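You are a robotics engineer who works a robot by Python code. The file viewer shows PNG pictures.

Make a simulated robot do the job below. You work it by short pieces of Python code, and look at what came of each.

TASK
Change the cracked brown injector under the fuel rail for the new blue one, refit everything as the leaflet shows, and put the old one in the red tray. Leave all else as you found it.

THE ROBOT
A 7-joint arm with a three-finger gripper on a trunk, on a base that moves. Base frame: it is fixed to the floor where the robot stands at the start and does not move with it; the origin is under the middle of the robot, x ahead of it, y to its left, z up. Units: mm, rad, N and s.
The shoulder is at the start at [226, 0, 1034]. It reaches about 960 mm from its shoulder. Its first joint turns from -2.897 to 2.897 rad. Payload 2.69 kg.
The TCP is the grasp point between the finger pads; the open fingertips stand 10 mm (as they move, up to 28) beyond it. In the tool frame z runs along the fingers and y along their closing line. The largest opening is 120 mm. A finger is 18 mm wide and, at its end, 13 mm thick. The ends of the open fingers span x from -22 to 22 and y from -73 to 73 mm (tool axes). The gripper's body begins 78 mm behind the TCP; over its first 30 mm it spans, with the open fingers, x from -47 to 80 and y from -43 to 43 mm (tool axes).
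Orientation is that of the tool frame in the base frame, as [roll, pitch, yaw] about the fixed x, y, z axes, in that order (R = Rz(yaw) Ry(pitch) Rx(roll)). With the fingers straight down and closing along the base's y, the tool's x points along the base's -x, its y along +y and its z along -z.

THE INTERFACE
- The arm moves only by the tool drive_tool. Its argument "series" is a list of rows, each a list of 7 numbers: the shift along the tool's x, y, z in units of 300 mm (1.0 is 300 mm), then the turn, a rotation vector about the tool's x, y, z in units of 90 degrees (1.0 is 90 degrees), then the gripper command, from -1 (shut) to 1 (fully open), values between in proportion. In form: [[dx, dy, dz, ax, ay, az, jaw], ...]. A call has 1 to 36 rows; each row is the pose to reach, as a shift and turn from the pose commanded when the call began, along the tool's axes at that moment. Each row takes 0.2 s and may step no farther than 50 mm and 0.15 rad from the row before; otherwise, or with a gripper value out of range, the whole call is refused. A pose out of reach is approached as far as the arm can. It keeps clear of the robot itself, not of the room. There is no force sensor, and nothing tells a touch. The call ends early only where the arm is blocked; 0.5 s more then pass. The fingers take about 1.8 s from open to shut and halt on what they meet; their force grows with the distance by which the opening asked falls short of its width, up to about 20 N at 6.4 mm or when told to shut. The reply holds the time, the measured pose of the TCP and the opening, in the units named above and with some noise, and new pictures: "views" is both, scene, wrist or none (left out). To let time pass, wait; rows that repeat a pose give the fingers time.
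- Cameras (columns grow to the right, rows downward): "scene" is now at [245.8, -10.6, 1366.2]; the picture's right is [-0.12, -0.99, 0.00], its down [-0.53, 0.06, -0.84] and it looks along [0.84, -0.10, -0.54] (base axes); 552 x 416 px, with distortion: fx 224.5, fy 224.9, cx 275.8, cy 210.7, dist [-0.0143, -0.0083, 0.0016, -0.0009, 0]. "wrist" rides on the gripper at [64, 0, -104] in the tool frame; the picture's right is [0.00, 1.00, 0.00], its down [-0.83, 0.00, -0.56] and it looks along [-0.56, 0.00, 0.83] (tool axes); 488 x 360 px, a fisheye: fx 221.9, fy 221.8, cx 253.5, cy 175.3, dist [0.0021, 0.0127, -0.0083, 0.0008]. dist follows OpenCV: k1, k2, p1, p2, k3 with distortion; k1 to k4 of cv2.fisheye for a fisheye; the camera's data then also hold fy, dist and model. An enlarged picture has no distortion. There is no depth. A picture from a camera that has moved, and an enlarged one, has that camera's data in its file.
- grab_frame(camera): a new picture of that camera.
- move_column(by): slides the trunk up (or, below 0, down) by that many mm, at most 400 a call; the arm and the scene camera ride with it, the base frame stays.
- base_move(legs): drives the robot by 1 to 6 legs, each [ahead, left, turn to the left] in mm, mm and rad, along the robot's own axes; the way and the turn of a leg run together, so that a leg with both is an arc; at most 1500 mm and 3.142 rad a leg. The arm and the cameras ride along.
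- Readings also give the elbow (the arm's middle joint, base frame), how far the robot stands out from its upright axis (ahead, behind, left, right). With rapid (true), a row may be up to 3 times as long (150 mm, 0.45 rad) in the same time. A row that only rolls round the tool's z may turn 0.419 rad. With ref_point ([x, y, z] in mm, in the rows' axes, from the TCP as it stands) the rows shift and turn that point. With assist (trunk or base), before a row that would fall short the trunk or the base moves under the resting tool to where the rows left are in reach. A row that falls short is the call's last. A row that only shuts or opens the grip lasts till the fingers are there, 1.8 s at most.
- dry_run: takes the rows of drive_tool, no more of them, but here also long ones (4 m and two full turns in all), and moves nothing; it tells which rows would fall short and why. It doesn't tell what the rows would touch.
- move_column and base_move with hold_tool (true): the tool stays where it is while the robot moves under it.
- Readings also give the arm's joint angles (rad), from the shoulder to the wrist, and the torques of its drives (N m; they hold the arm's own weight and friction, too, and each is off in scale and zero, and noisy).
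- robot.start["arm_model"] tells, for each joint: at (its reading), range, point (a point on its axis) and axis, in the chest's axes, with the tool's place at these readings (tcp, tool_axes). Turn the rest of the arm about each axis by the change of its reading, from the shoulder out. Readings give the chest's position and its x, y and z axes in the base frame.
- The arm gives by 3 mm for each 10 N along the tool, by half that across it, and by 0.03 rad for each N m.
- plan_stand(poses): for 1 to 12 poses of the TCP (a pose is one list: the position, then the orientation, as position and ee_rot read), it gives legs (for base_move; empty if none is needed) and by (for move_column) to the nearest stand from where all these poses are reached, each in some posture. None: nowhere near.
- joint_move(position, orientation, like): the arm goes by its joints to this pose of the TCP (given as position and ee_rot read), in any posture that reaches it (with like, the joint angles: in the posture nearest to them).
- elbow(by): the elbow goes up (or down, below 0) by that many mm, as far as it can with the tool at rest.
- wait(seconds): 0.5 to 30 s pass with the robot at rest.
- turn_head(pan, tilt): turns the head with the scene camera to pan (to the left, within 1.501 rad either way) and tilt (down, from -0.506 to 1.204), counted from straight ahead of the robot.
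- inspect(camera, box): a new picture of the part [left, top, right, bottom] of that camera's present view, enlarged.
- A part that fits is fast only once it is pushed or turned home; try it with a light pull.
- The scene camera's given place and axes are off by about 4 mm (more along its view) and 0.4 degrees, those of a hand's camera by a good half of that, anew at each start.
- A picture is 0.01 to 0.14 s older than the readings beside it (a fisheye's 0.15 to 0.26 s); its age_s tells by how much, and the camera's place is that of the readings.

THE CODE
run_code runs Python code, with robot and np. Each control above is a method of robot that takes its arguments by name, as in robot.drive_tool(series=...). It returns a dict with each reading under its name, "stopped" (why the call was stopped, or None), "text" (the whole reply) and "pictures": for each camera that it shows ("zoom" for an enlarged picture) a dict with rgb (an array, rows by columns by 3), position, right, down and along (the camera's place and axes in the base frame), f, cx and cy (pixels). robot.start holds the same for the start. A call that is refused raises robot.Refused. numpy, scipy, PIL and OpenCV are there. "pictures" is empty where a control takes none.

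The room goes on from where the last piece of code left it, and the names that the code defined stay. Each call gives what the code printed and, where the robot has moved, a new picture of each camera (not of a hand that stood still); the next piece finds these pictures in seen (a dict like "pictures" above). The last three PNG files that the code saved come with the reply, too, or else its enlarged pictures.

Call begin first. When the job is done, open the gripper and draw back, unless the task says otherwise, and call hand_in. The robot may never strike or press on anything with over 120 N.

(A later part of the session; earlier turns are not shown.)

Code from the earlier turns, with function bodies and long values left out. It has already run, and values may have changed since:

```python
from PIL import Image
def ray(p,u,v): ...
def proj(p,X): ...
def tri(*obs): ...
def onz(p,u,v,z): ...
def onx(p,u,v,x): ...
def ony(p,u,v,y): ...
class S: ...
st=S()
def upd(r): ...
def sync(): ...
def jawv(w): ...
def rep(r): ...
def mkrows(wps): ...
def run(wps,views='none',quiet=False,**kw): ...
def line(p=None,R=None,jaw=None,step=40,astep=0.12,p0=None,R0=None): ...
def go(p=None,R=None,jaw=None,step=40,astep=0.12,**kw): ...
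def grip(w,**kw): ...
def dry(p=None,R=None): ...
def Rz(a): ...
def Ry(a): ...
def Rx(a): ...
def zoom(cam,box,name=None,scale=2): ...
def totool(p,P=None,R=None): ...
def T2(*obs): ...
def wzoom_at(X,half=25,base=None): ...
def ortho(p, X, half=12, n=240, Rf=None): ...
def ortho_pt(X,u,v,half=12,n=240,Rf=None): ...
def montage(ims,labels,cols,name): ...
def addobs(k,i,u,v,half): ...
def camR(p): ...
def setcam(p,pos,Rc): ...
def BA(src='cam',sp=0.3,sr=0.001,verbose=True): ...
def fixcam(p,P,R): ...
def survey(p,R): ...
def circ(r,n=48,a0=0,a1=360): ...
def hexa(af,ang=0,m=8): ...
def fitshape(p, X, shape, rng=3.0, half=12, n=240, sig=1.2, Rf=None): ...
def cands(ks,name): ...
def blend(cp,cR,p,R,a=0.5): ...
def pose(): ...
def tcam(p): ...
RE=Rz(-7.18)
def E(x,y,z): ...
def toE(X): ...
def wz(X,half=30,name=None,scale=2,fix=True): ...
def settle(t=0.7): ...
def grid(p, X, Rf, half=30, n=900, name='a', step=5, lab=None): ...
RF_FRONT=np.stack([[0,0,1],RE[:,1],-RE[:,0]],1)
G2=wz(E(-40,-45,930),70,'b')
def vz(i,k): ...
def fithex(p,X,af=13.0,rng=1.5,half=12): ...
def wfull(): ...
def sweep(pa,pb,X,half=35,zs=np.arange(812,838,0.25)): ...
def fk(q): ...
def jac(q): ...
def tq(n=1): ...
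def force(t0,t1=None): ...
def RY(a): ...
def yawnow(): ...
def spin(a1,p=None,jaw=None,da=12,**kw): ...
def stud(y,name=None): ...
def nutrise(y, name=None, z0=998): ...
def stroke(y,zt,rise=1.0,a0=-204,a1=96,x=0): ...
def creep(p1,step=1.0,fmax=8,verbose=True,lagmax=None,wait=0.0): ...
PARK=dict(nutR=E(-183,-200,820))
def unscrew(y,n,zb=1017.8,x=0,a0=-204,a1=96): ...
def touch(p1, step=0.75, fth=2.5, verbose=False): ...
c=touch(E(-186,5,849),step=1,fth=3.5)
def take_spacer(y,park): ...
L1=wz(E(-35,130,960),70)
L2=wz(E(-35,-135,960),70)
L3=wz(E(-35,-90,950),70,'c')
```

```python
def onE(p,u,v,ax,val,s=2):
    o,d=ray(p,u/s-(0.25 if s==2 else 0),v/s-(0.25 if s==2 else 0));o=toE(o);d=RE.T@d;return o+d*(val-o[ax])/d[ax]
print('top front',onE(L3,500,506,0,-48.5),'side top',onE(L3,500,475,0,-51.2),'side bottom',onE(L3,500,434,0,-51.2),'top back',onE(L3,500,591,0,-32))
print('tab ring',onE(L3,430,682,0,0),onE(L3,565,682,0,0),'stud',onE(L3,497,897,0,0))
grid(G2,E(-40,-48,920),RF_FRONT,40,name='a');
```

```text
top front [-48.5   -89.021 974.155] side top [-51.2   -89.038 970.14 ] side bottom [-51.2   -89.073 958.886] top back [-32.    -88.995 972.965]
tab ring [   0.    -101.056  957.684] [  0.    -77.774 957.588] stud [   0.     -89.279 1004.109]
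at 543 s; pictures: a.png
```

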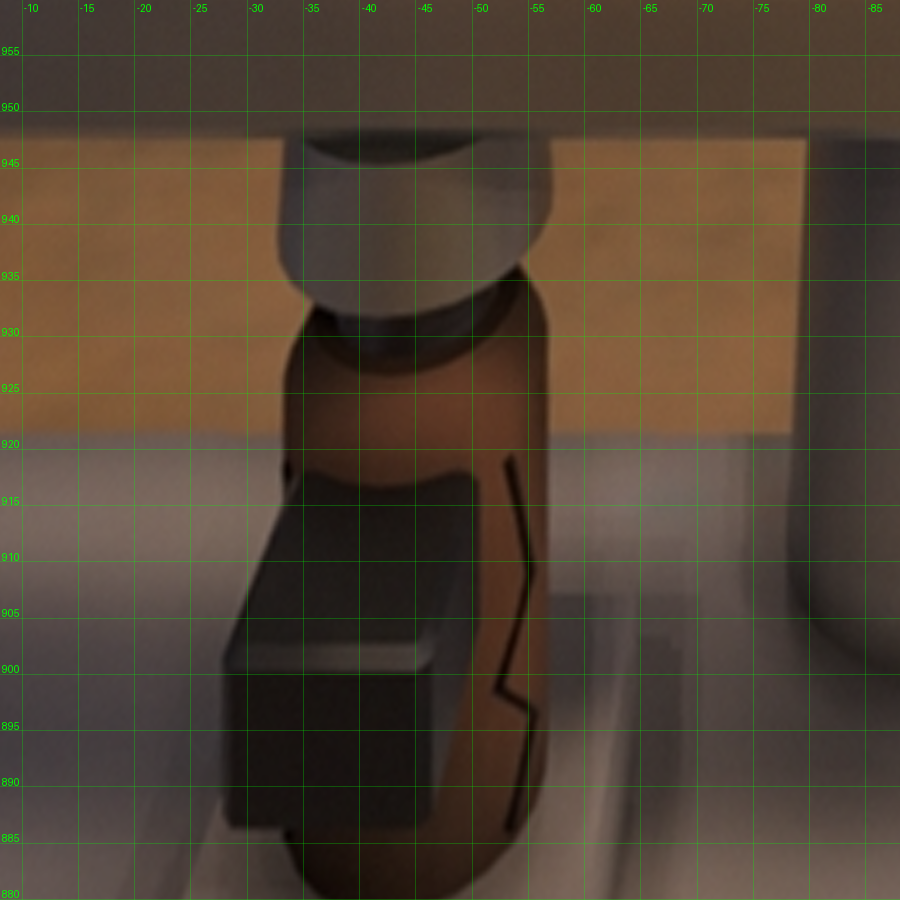

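```python
go(E(-40.3,0,1050),quiet=True);spin(-90,jaw=jawv(40),quiet=True);go(E(-40.3,0,1010),step=15,quiet=True);settle()
M0=wz(E(-40,0,973),60);grid(M0,E(-40,0,973.5),RE,30,name='a')
go(E(-40.3,0,978),step=8);settle();t0=tq(2)
grip(0);settle();print(force(t0))
RAIL0=wfull();Image.fromarray(RAIL0['rgb']).resize((976,720),Image.BICUBIC).save('b.png')
```

```text
t 549.0 p [710.4, -85.6, 978.9] rot [-3.138, -0.001, 1.449] w 39.5 stop None | err [ 1.8 -0.7  0.9] [0.001 0.003 0.004]
t 551.2 p [710.3, -85.6, 978.8] rot [-3.138, -0.001, 1.447] w 22.1 stop None | err [ 1.7 -0.7  0.8] [0.001 0.003 0.002]
[-0.377 -0.18  -0.295  0.033 -0.038 -0.02 ]
at 552 s; pictures: scene, wrist, a.png, b.png
```

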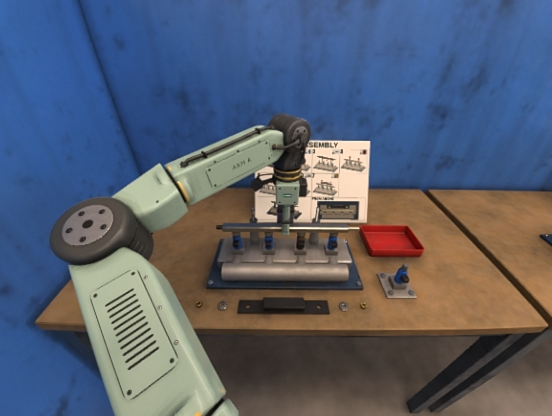

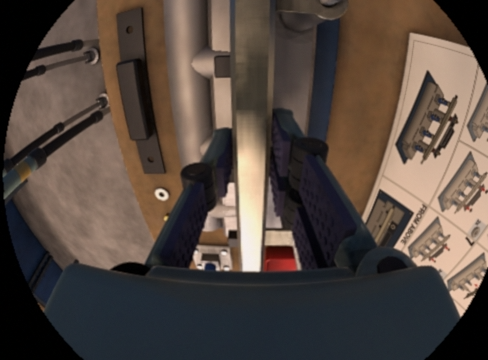

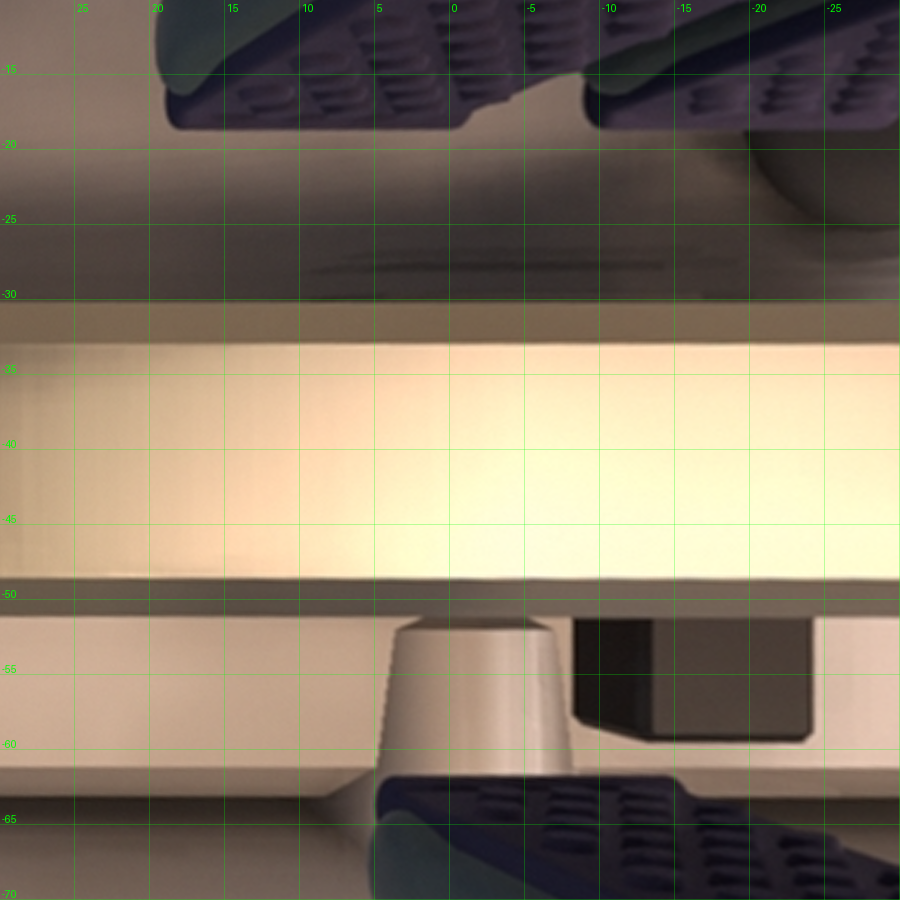

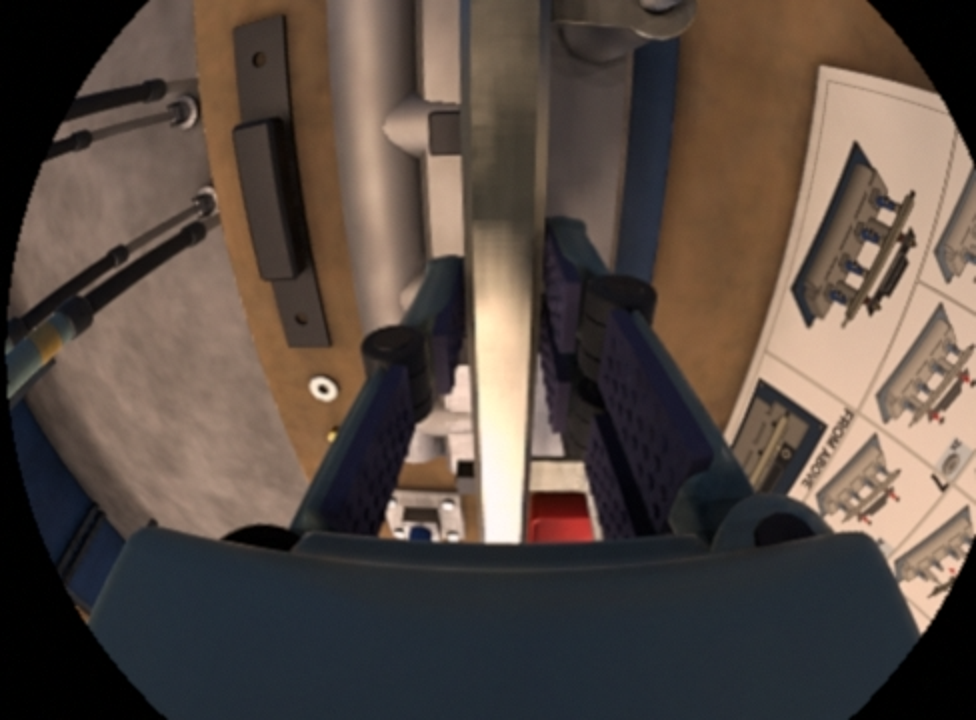

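```python
RB1=[270,0,360,45];RB2=[210,190,310,275]
RAILREF=dict(a=zoom('wrist',RB1,'a'),b=zoom('wrist',RB2),s=zoom('scene',[205,195,375,275]),p=st.p.copy(),R=st.R.copy(),cp=st.cp.copy())
ok=creep(E(-40.3,0,990),step=1.0,fmax=18);print(ok,st.w)
zoom('scene',[205,195,375,275],'b');
```

```text
cmd [-40.3   0.  979. ] meas [-38.6  -0.4 978.8] F [ 0.3 -0.2 -3.2] lag 1.0 w 22.1
cmd [-40.3   0.  980. ] meas [-39.2  -0.5 978.7] F [ 2.6 -1.  -4.1] lag 2.1 w 22.1
cmd [-40.3   0.  981. ] meas [-39.2   0.2 980.6] F [-0.8  0.9 -5.2] lag 1.2 w 22.1
cmd [-40.3   0.  982. ] meas [-38.4  -0.1 981.6] F [-0.2  0.6 -5.6] lag 1.2 w 22.1
cmd [-40.3   0.  983. ] meas [-39.3   0.4 982.8] F [-0.8  0.8 -5.3] lag 1.0 w 22.1
cmd [-40.3   0.  984. ] meas [-38.8   0.6 982.5] F [-1.   0.7 -5.4] lag 2.3 w 22.1
cmd [-40.3   0.  985. ] meas [-40.    0.1 984.4] F [-0.7  0.3 -5.1] lag 1.4 w 22.1
cmd [-40.3   0.  986. ] meas [-39.5   0.3 985.9] F [-0.9  1.1 -5. ] lag 0.9 w 22.1
cmd [-40.3   0.  987. ] meas [-39.1  -0.1 985.9] F [-1.5  1.2 -5.6] lag 1.9 w 22.1
cmd [-40.3   0.  988. ] meas [-40.1   0.9 988.1] F [ 1.1 -0.8 -4. ] lag 0.7 w 22.1
cmd [-40.3   0.  989. ] meas [-39.7   0.9 987.7] F [-1.6  0.8 -6.3] lag 2.1 w 22.1
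cmd [-40.3   0.  990. ] meas [-39.2  -0.  988.8] F [-0.4  0.1 -5.3] lag 2.0 w 22.1
True 22.1
at 558 s; pictures: scene, wrist, a.png, b.png
```

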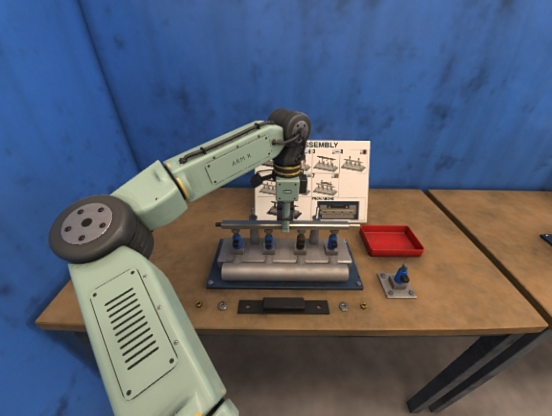

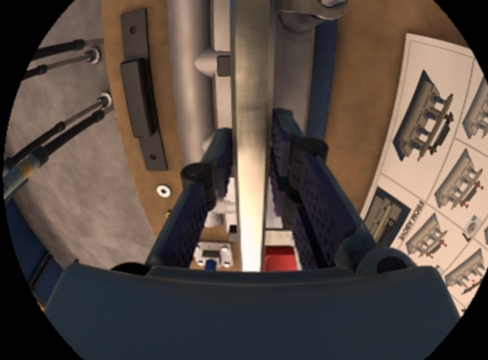

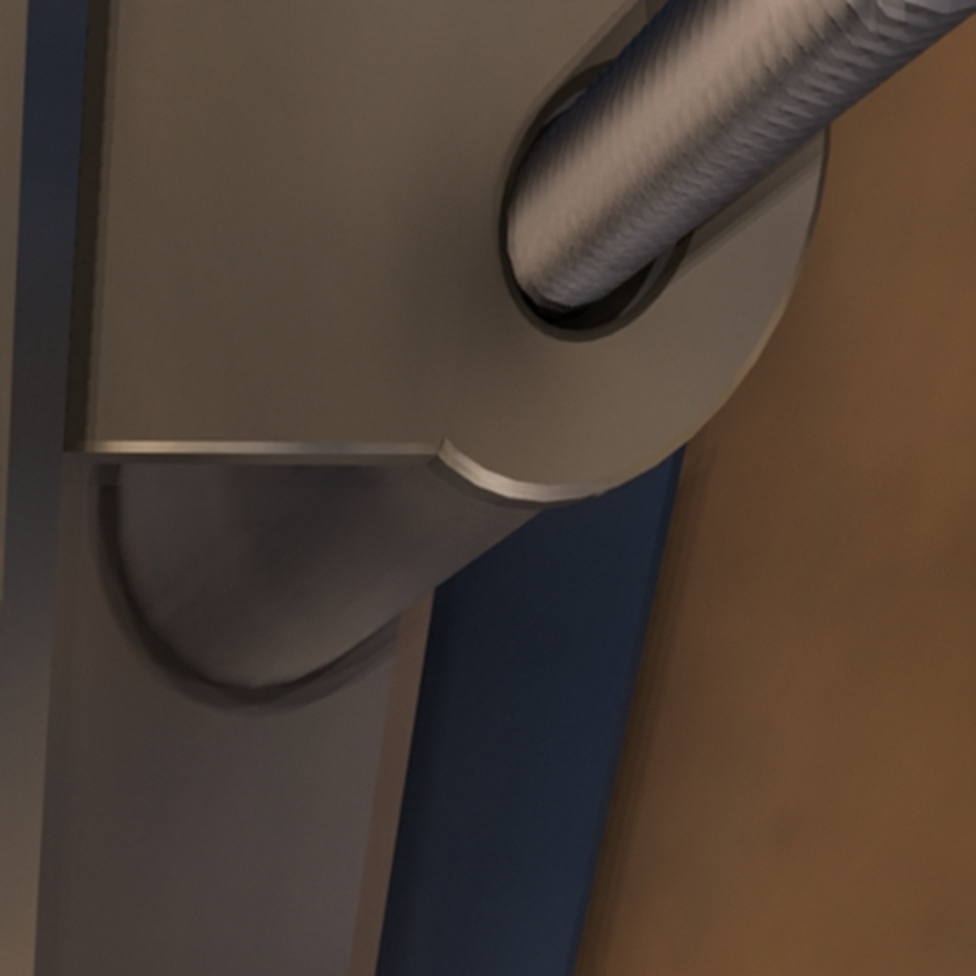

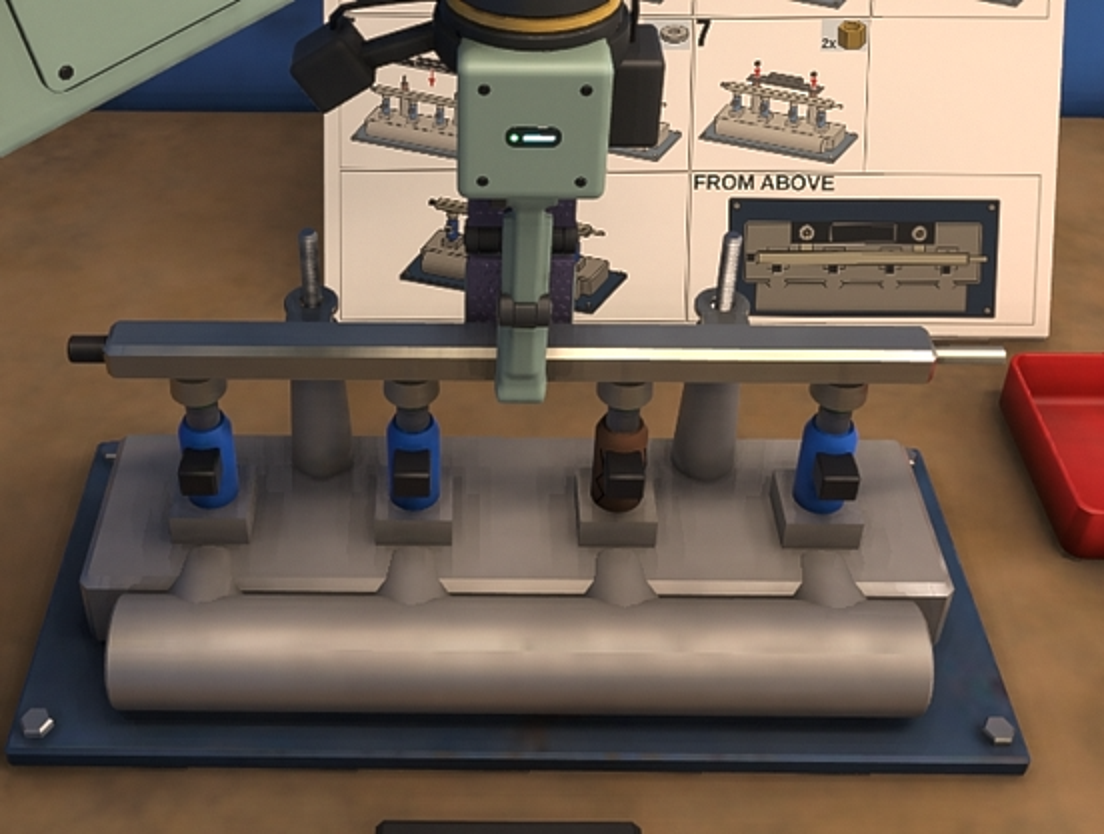

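```python
ok=creep(E(-40.3,0,1026),step=3,fmax=7,verbose=False);print(ok,st.w,toE(st.p))
settle();RAILREF['a2']=zoom('wrist',RB1,'a');RAILREF['p2']=st.p.copy()
if ok: ok=creep(E(-40.3,0,1038),step=3,fmax=7,verbose=False);print(ok,st.w,toE(st.p))
settle();RAILREF['a3']=zoom('wrist',RB1,'b');RAILREF['p3']=st.p.copy()
zoom('scene',[205,180,375,275],'c');
```

```text
True 22.1 [ -39.571   -0.376 1026.   ]
True 22.1 [ -39.136   -1.43  1038.8  ]
at 569 s; pictures: scene, wrist, a.png, b.png, c.png
```

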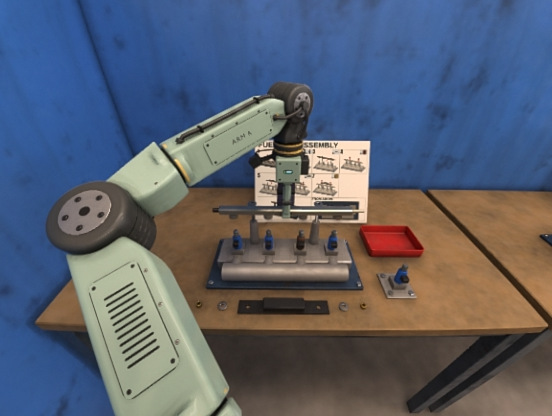

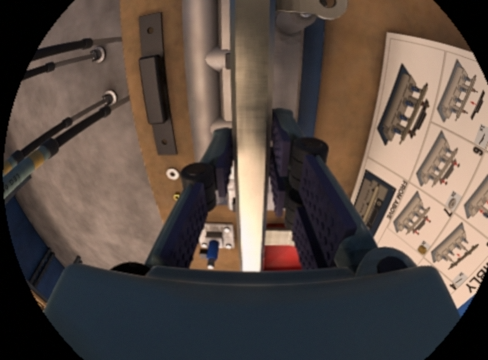

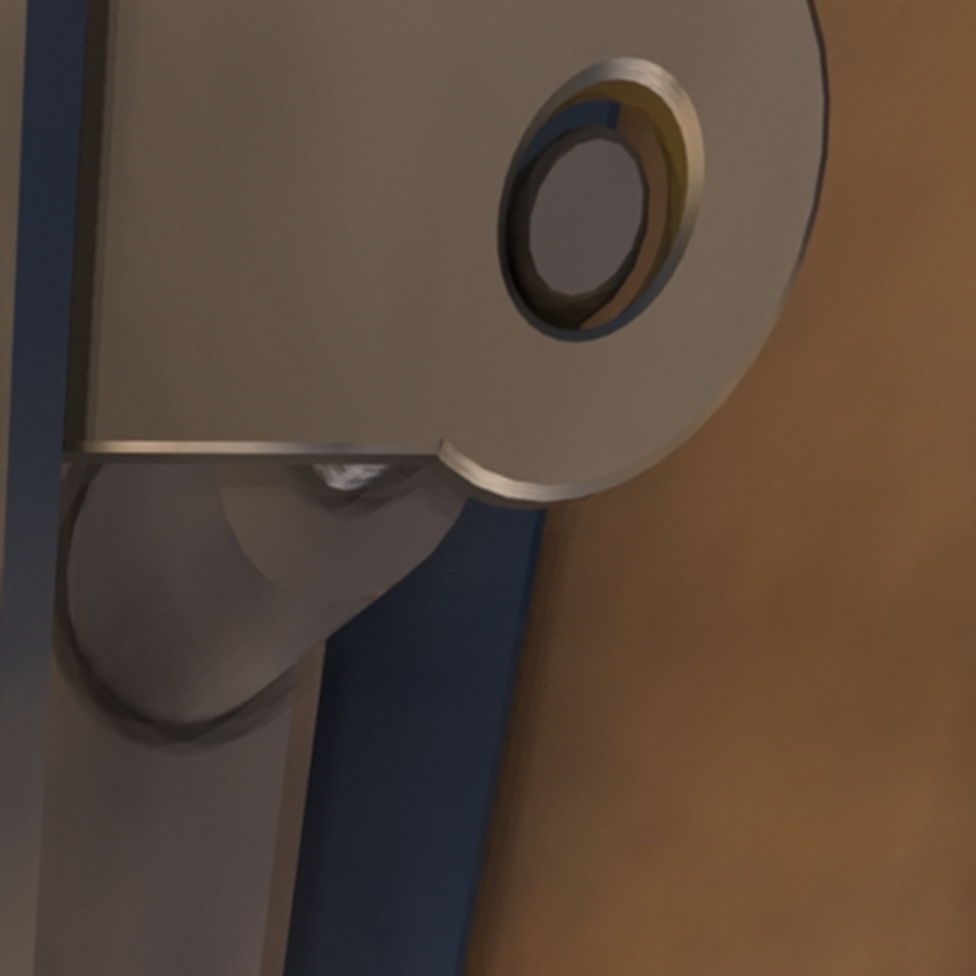

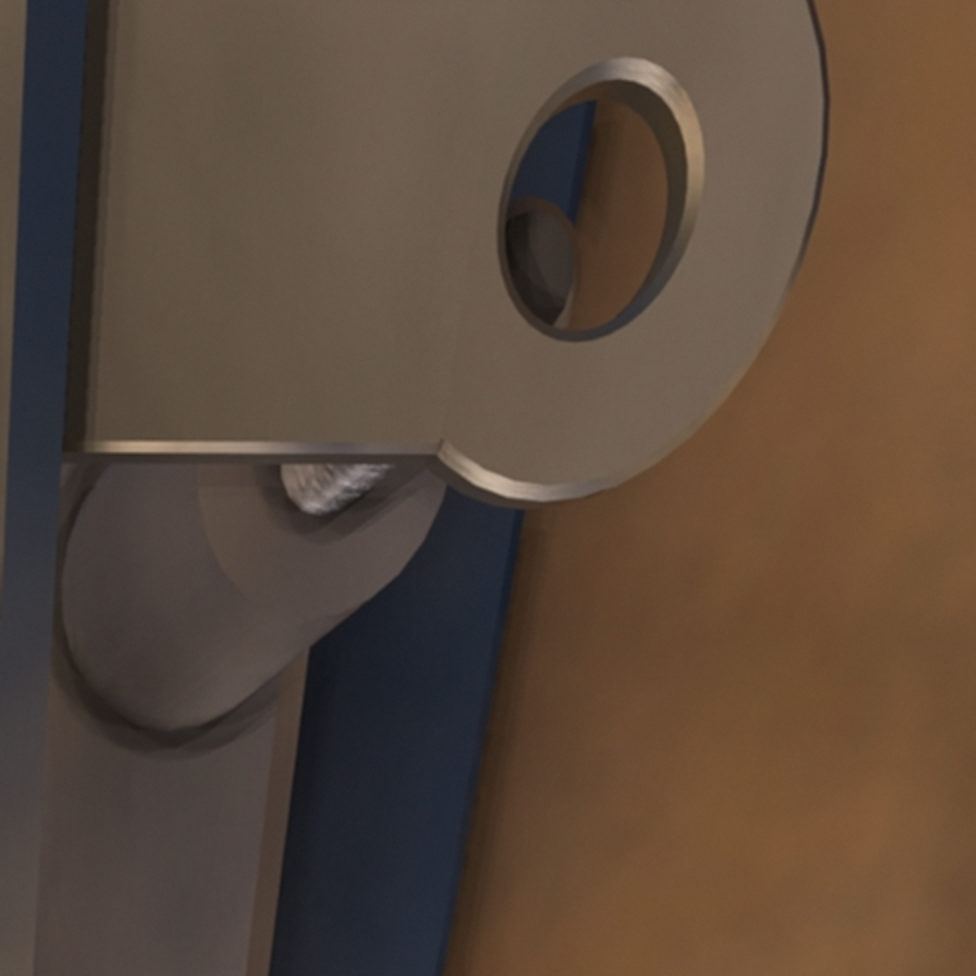

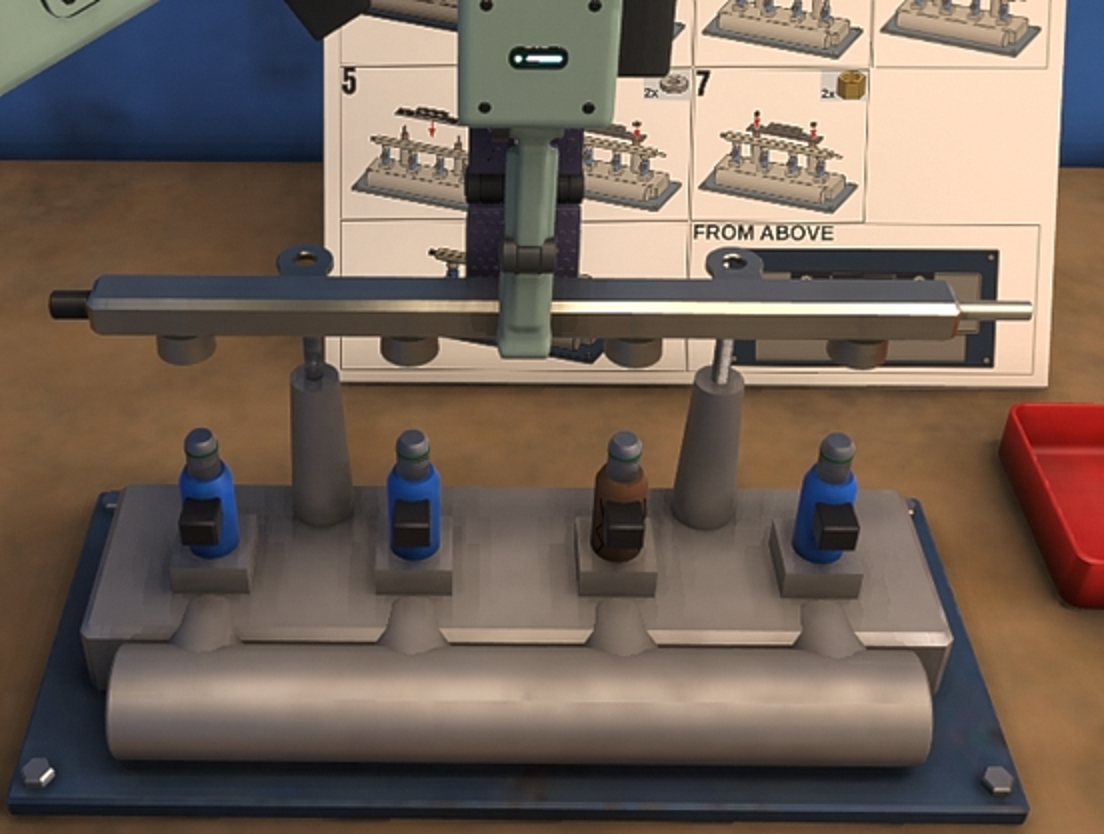

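```python
go(E(-40.3,0,1065),step=12,quiet=True)
d=dry(E(-20,310,1065),RY(-90))
go(E(-20,310,1065),step=20,quiet=True);spin(0,da=6,quiet=True)
go(E(-20,310,900),step=20,quiet=True);go(E(-20,310,864),step=8);settle()
print(st.w,st.r['joint angles'],st.r['elbow'])
zoom('scene',[90,190,240,340],'a');
```

```text
every row is in reach
t 580.8 p [768.7, 218.9, 864.8] rot [-3.14, -0.003, 3.016] w 22.1 stop None | err [ 1.2 -1.2  0.8] [-0.001  0.003 -0.   ]
22.1 [-1.103, 1.681, 1.515, 1.426, -1.674, -1.642, -0.206] [418.7, 306.7, 1071.5]
at 582 s; pictures: scene, wrist, a.png
```

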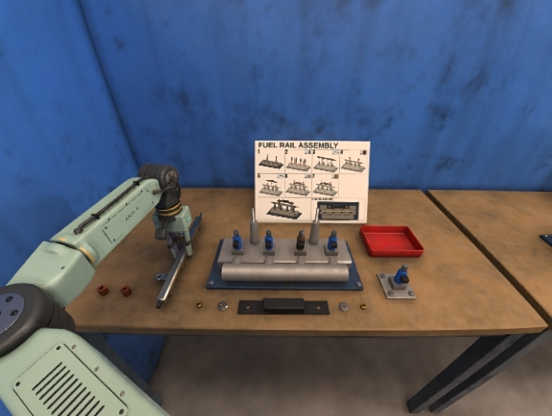

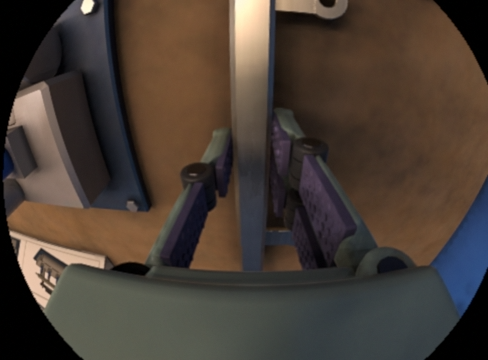

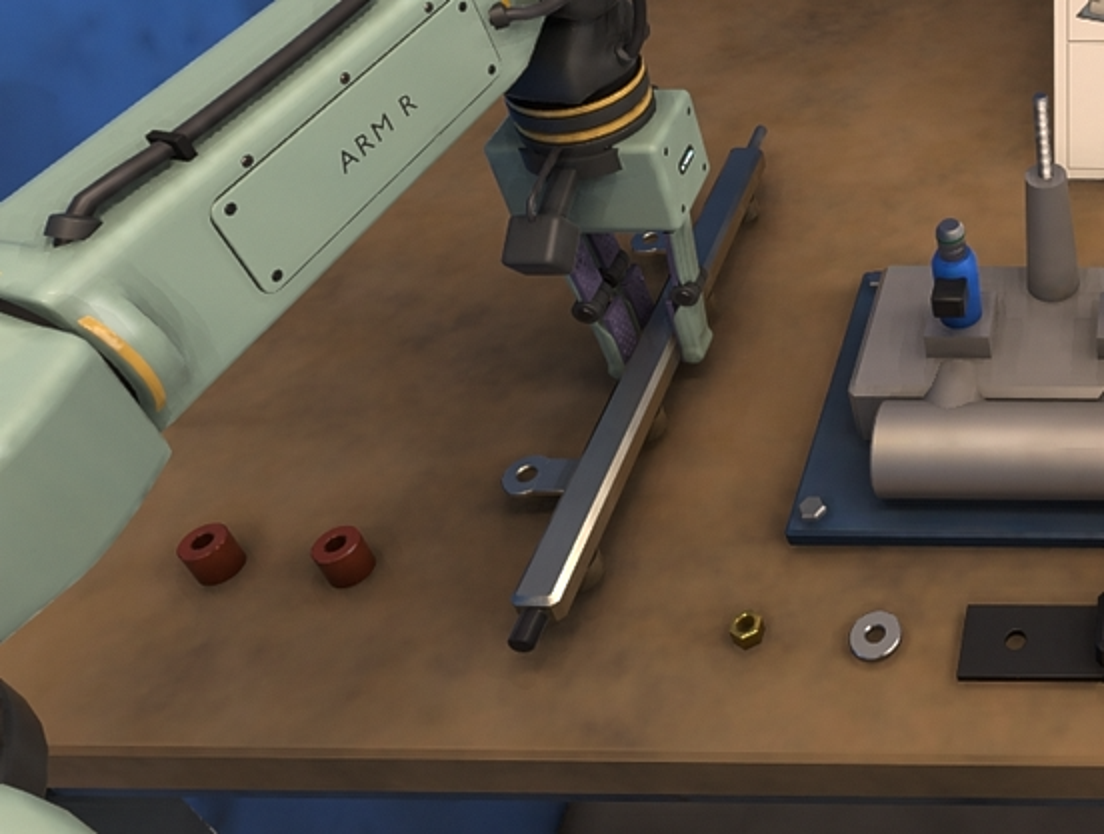

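```python
c=touch(E(-20,310,853),step=1,fth=5.5)
print(toE(c));go(c-[0,0,0.8],quiet=True);settle();RAILREF['park']=zoom('wrist',RB1,'a')
grip(26);settle(1.0);zoom('wrist',RB1,'b');PARK['rail']=st.cp.copy();print(toE(st.p))
```

```text
touch [(863.0, 864.3, -0.0), (862.0, 862.4, -0.5), (861.0, 863.2, -0.2), (860.0, 861.1, -0.2), (859.0, 859.5, -0.6), (858.0, 859.4, 1.1), (857.0, 858.3, 3.5), (856.0, 858.2, 6.3)]
[-20.   310.   857.88]
t 591.3 p [769.4, 218.8, 858.8] rot [-3.138, -0.003, 3.016] w 26.1 stop None | err [ 1.9 -1.3  1.7] [-0.003  0.003 -0.   ]
[-17.976 309.049 858.9  ]
at 592 s; pictures: scene, wrist, a.png, b.png
```

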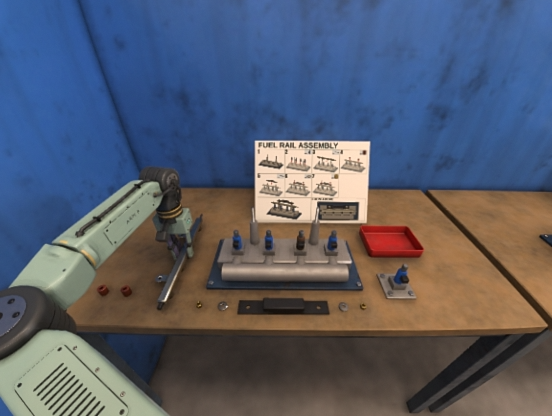

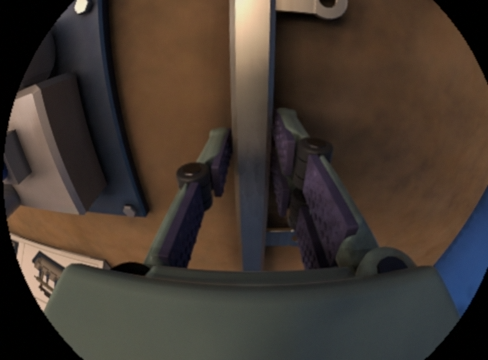

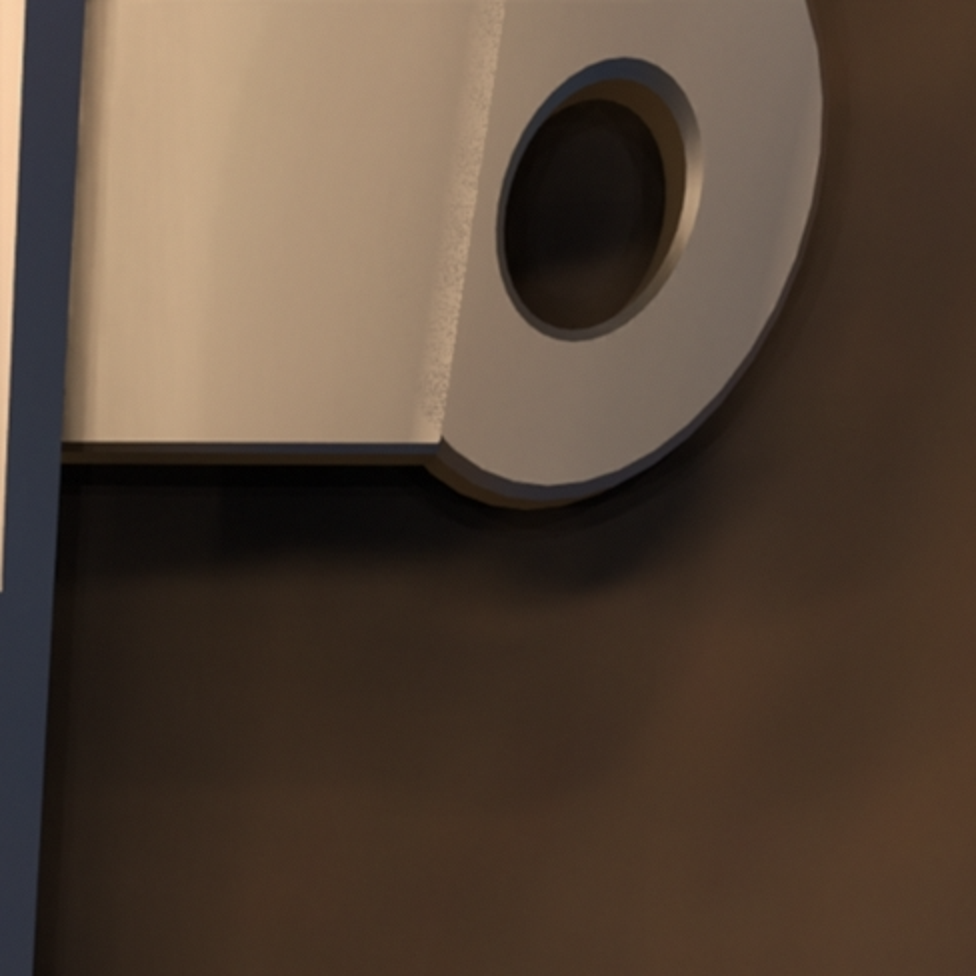

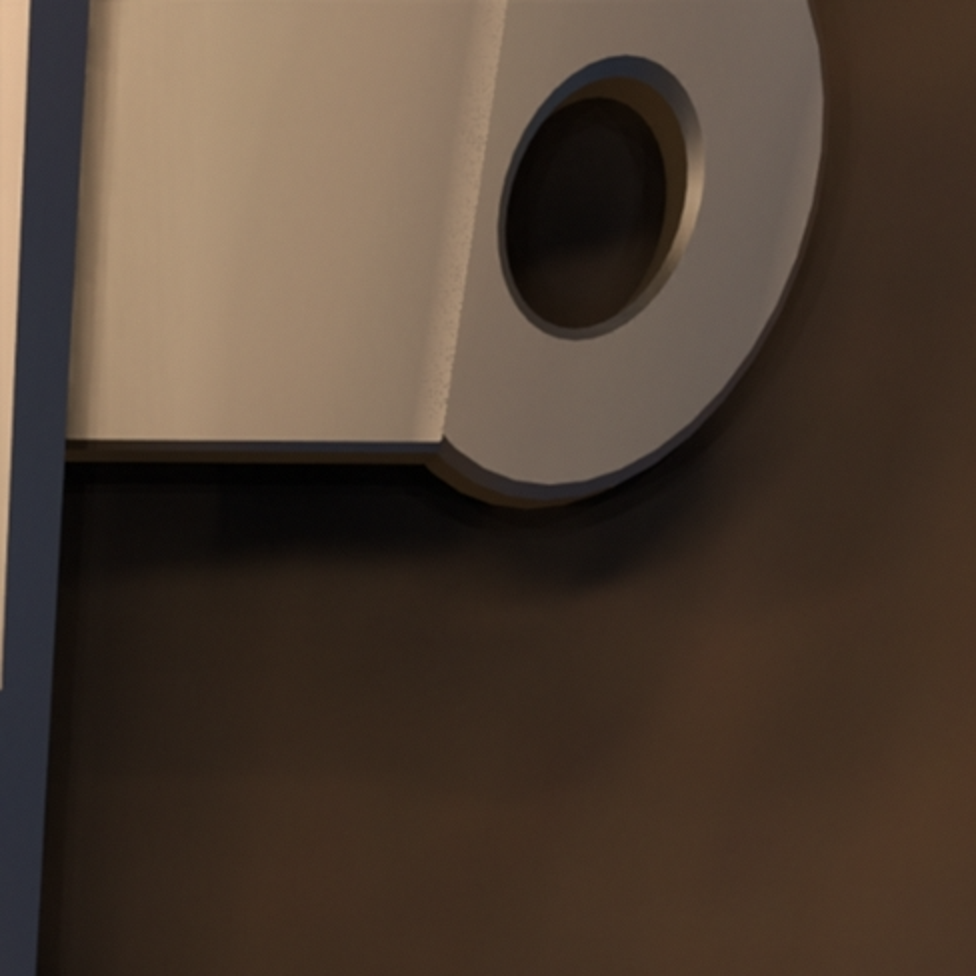

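```python
grip(40,quiet=True);go(E(-20,310,920),step=10,quiet=True);go(E(-20,310,1050),quiet=True)
go(E(-40,-45,1050),jaw=jawv(80),quiet=True);go(E(-70,-45,1000),step=15,quiet=True);settle()
N1=wz(E(-40,-45,935),45,'a')
go(E(-40,-45,1010),step=15,quiet=True);go(E(0,-45,1045),step=15,quiet=True);settle()
N2=wz(E(-40,-45,935),45,'b')
N3=zoom('scene',[270,215,345,275],'c')
```

```text
at 604 s; pictures: scene, wrist, a.png, b.png, c.png
```

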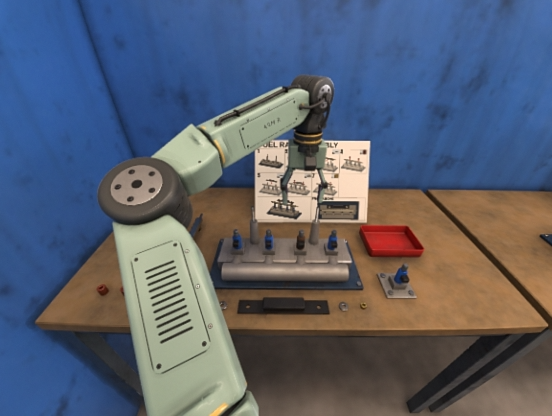

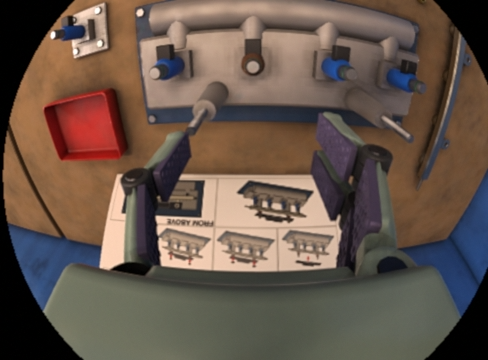

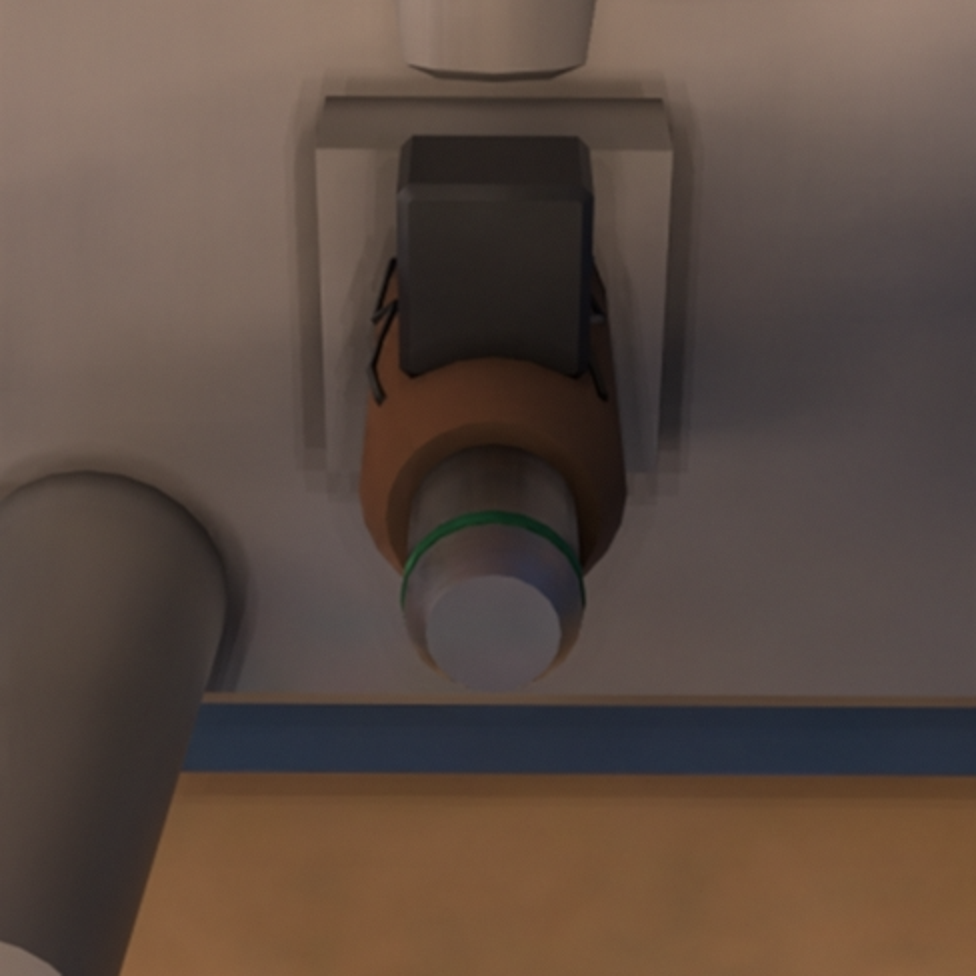

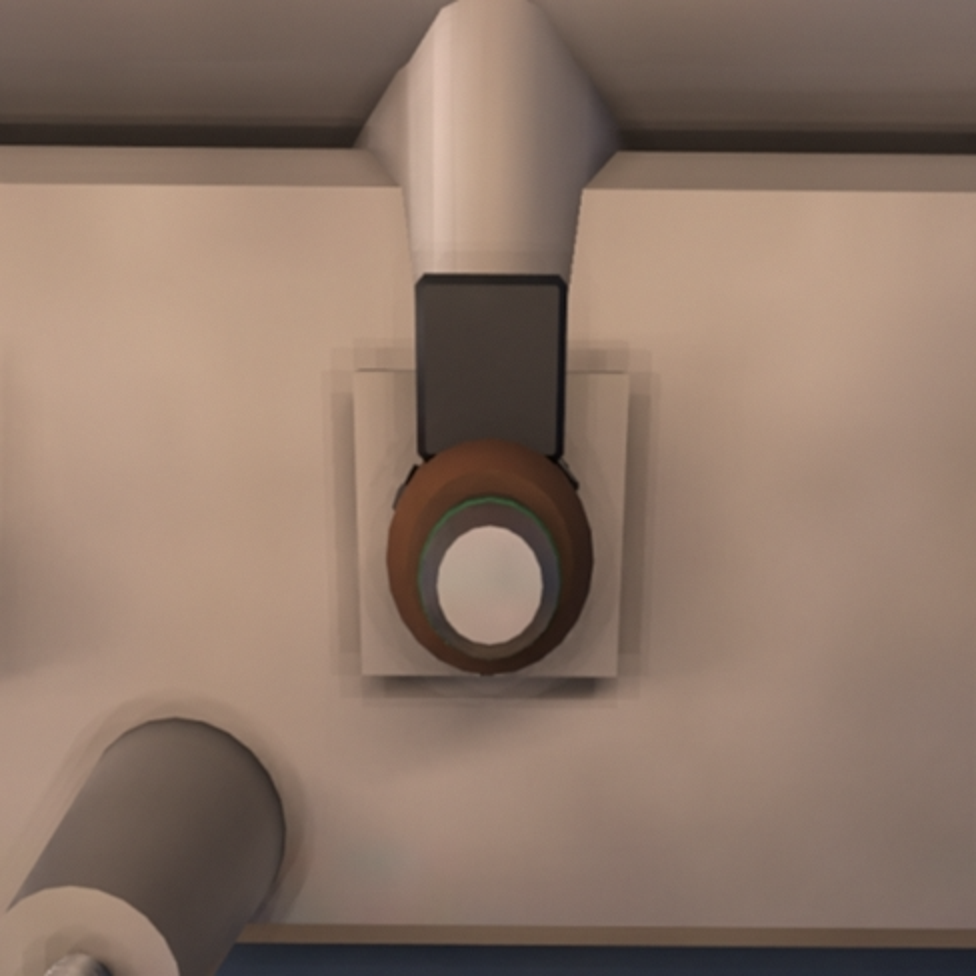

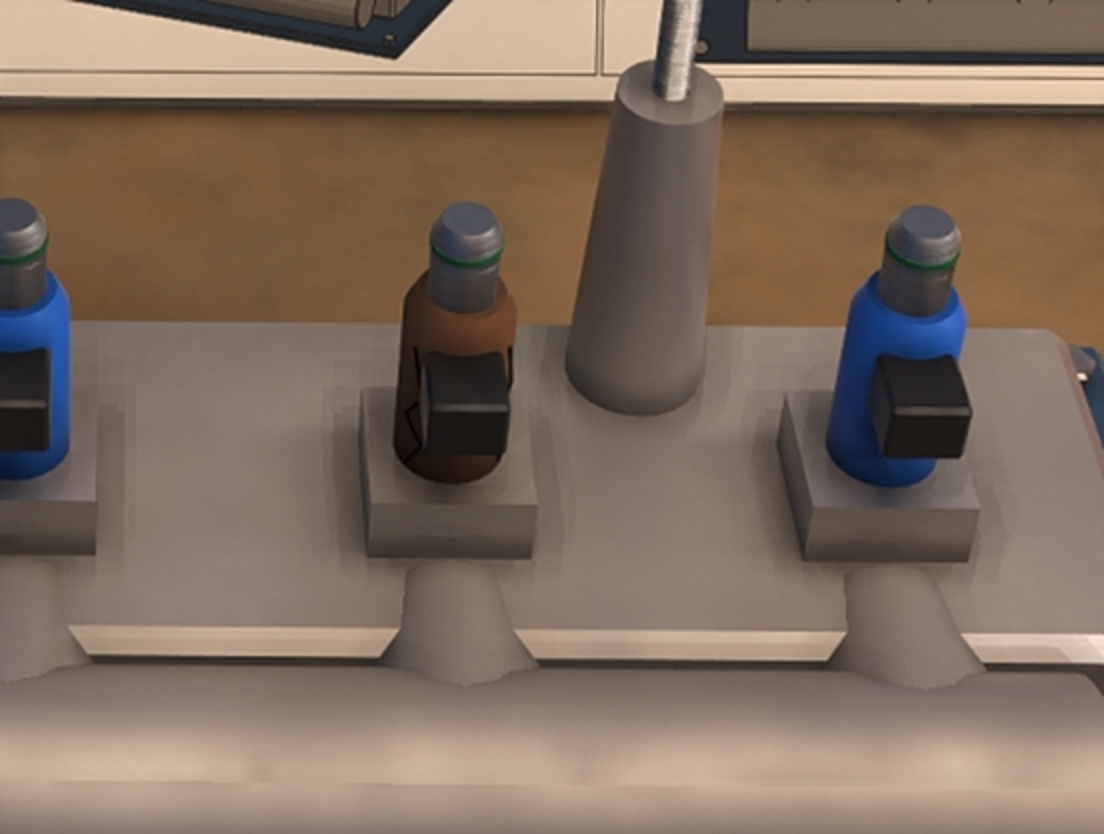

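```python
X,e=T2((N1,493,632),(N2,490,585));print('top',toE(X),e);INJTOP=toE(X)
for a,b in (((316,149),(354,372)),((673,151),(630,374)),((328,470),(362,675)),((657,472),(618,677))): X,e=T2((N1,*a),(N2,*b));print('boss',toE(X),e)
X,e=T2((N1,494,200),(N2,490,284));print('plug top',toE(X),e)
go(E(-40.3,-45,1045),jaw=jawv(38),quiet=True);go(E(-40.3,-45,985),step=15,quiet=True);settle()
z=wz(E(-40,-45,940),45,'a');Y,s_,im=fitshape(z,E(-40,-45,INJTOP[2]),circ(5.4),half=12);print(toE(Y),toE(z['P']))
```

```text
top [-39.618 -45.282 954.129] [0.044 0.044]
boss [-56.248 -61.968 893.536] [0.026 0.026]
boss [-56.242 -28.538 893.448] [0.005 0.005]
boss [-22.718 -62.118 892.965] [0.13 0.13]
boss [-22.667 -28.453 892.876] [0.005 0.005]
plug top [-64.299 -45.411 929.112] [0.081 0.081]
[-41.496 -46.054 954.129] [-40.162 -45.294 985.15 ]
at 606 s; pictures: scene, wrist, a.png
```

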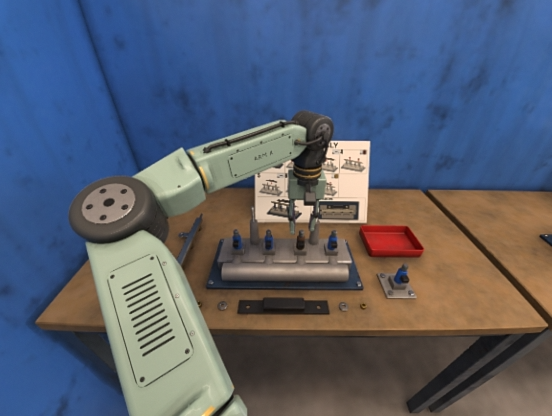

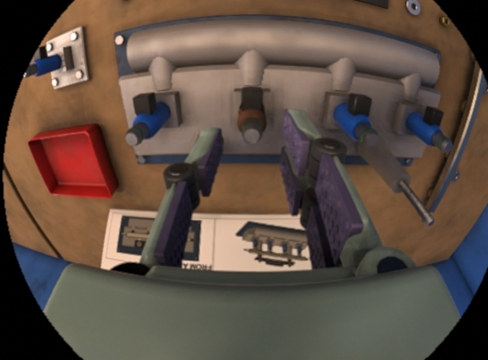

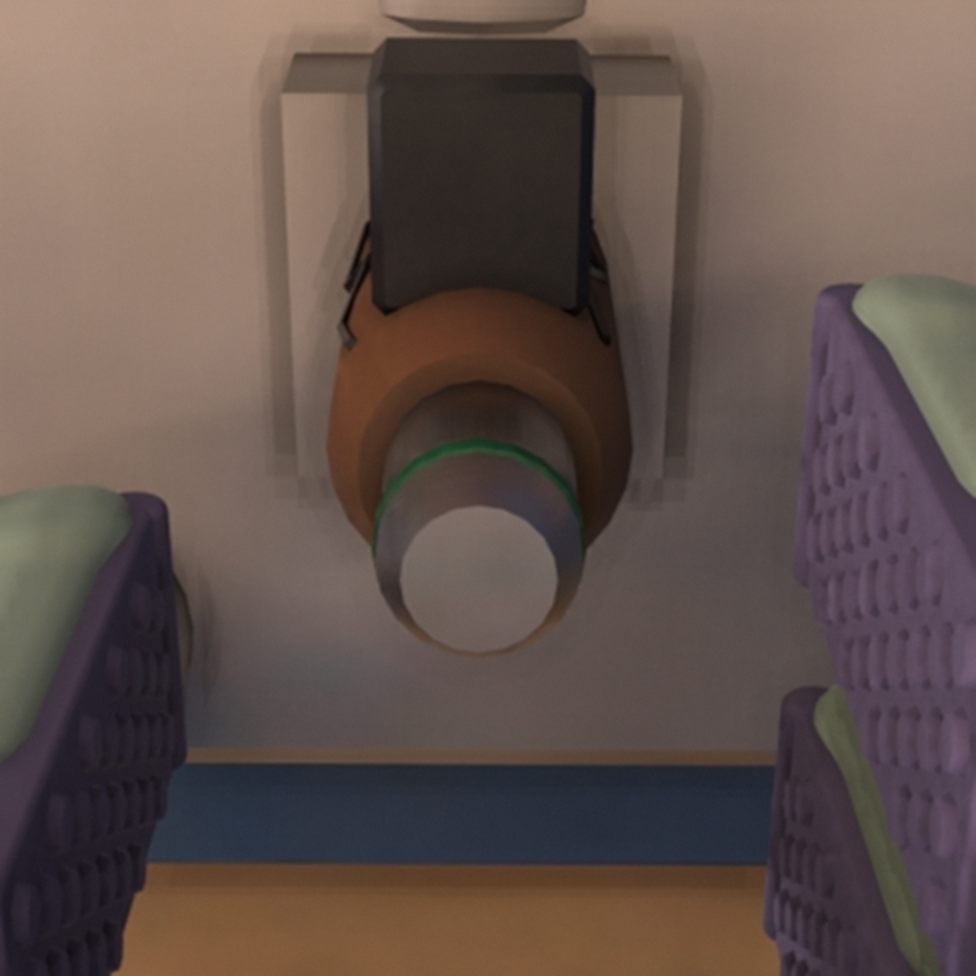

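```python
print(onE(z,479,580,2,954.1))
go(E(-40.2,-45.4,955),step=10,quiet=True);settle()
ok=creep(E(-40.2,-45.4,939),step=4,fmax=5,verbose=False);settle();t0=tq(2)
grip(0);settle();print(force(t0))
IB=[205,85,301,200]
INJREF=dict(a=zoom('wrist',IB,'a'),p=st.p.copy(),cp=st.cp.copy(),s=zoom('scene',[270,200,345,275],'b'))
ok=creep(E(-40.2,-45.4,949),step=1,fmax=16);print(ok)
zoom('wrist',IB,'c');
```

```text
[-41.742 -45.713 954.1  ]
t 612.5 p [704.4, -130.7, 940.5] rot [3.138, 0.004, 3.017] w 22.4 stop None | err [ 1.4 -0.7  1.5] [ 0.003 -0.004  0.001]
[-0.31   0.103  0.608  0.01  -0.083 -0.043]
cmd [-40.2 -45.4 940. ] meas [-38.8 -45.9 940.5] F [-0.1  0.7 -0.7] lag 1.0 w 22.4
cmd [-40.2 -45.4 941. ] meas [-39.6 -44.  940.3] F [-1.   0.3 -3. ] lag 2.2 w 22.4
cmd [-40.2 -45.4 942. ] meas [-38.8 -45.4 942.3] F [-1.   0.1 -2.1] lag 1.2 w 22.4
cmd [-40.2 -45.4 943. ] meas [-39.7 -44.2 943.1] F [-1.1  0.2 -1.6] lag 1.4 w 22.4
cmd [-40.2 -45.4 944. ] meas [-38.2 -46.  943.4] F [-1.8  1.2 -1.7] lag 2.1 w 22.4
cmd [-40.2 -45.4 945. ] meas [-40.  -45.2 944.7] F [-0.8 -0.5 -2.6] lag 1.8 w 22.4
cmd [-40.2 -45.4 946. ] meas [-38.2 -45.9 946. ] F [-1.9  1.3 -1.8] lag 1.5 w 22.4
cmd [-40.2 -45.4 947. ] meas [-39.6 -46.6 947.1] F [-1.6  0.6 -2. ] lag 1.4 w 22.4
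cmd [-40.2 -45.4 948. ] meas [-38.8 -45.7 948.9] F [-0.4 -0.9 -2.1] lag 0.6 w 22.4
cmd [-40.2 -45.4 949. ] meas [-37.9 -44.7 949.7] F [-2.2  0.4 -2.2] lag 0.8 w 22.4
True
at 618 s; pictures: scene, wrist, a.png, b.png, c.png
```

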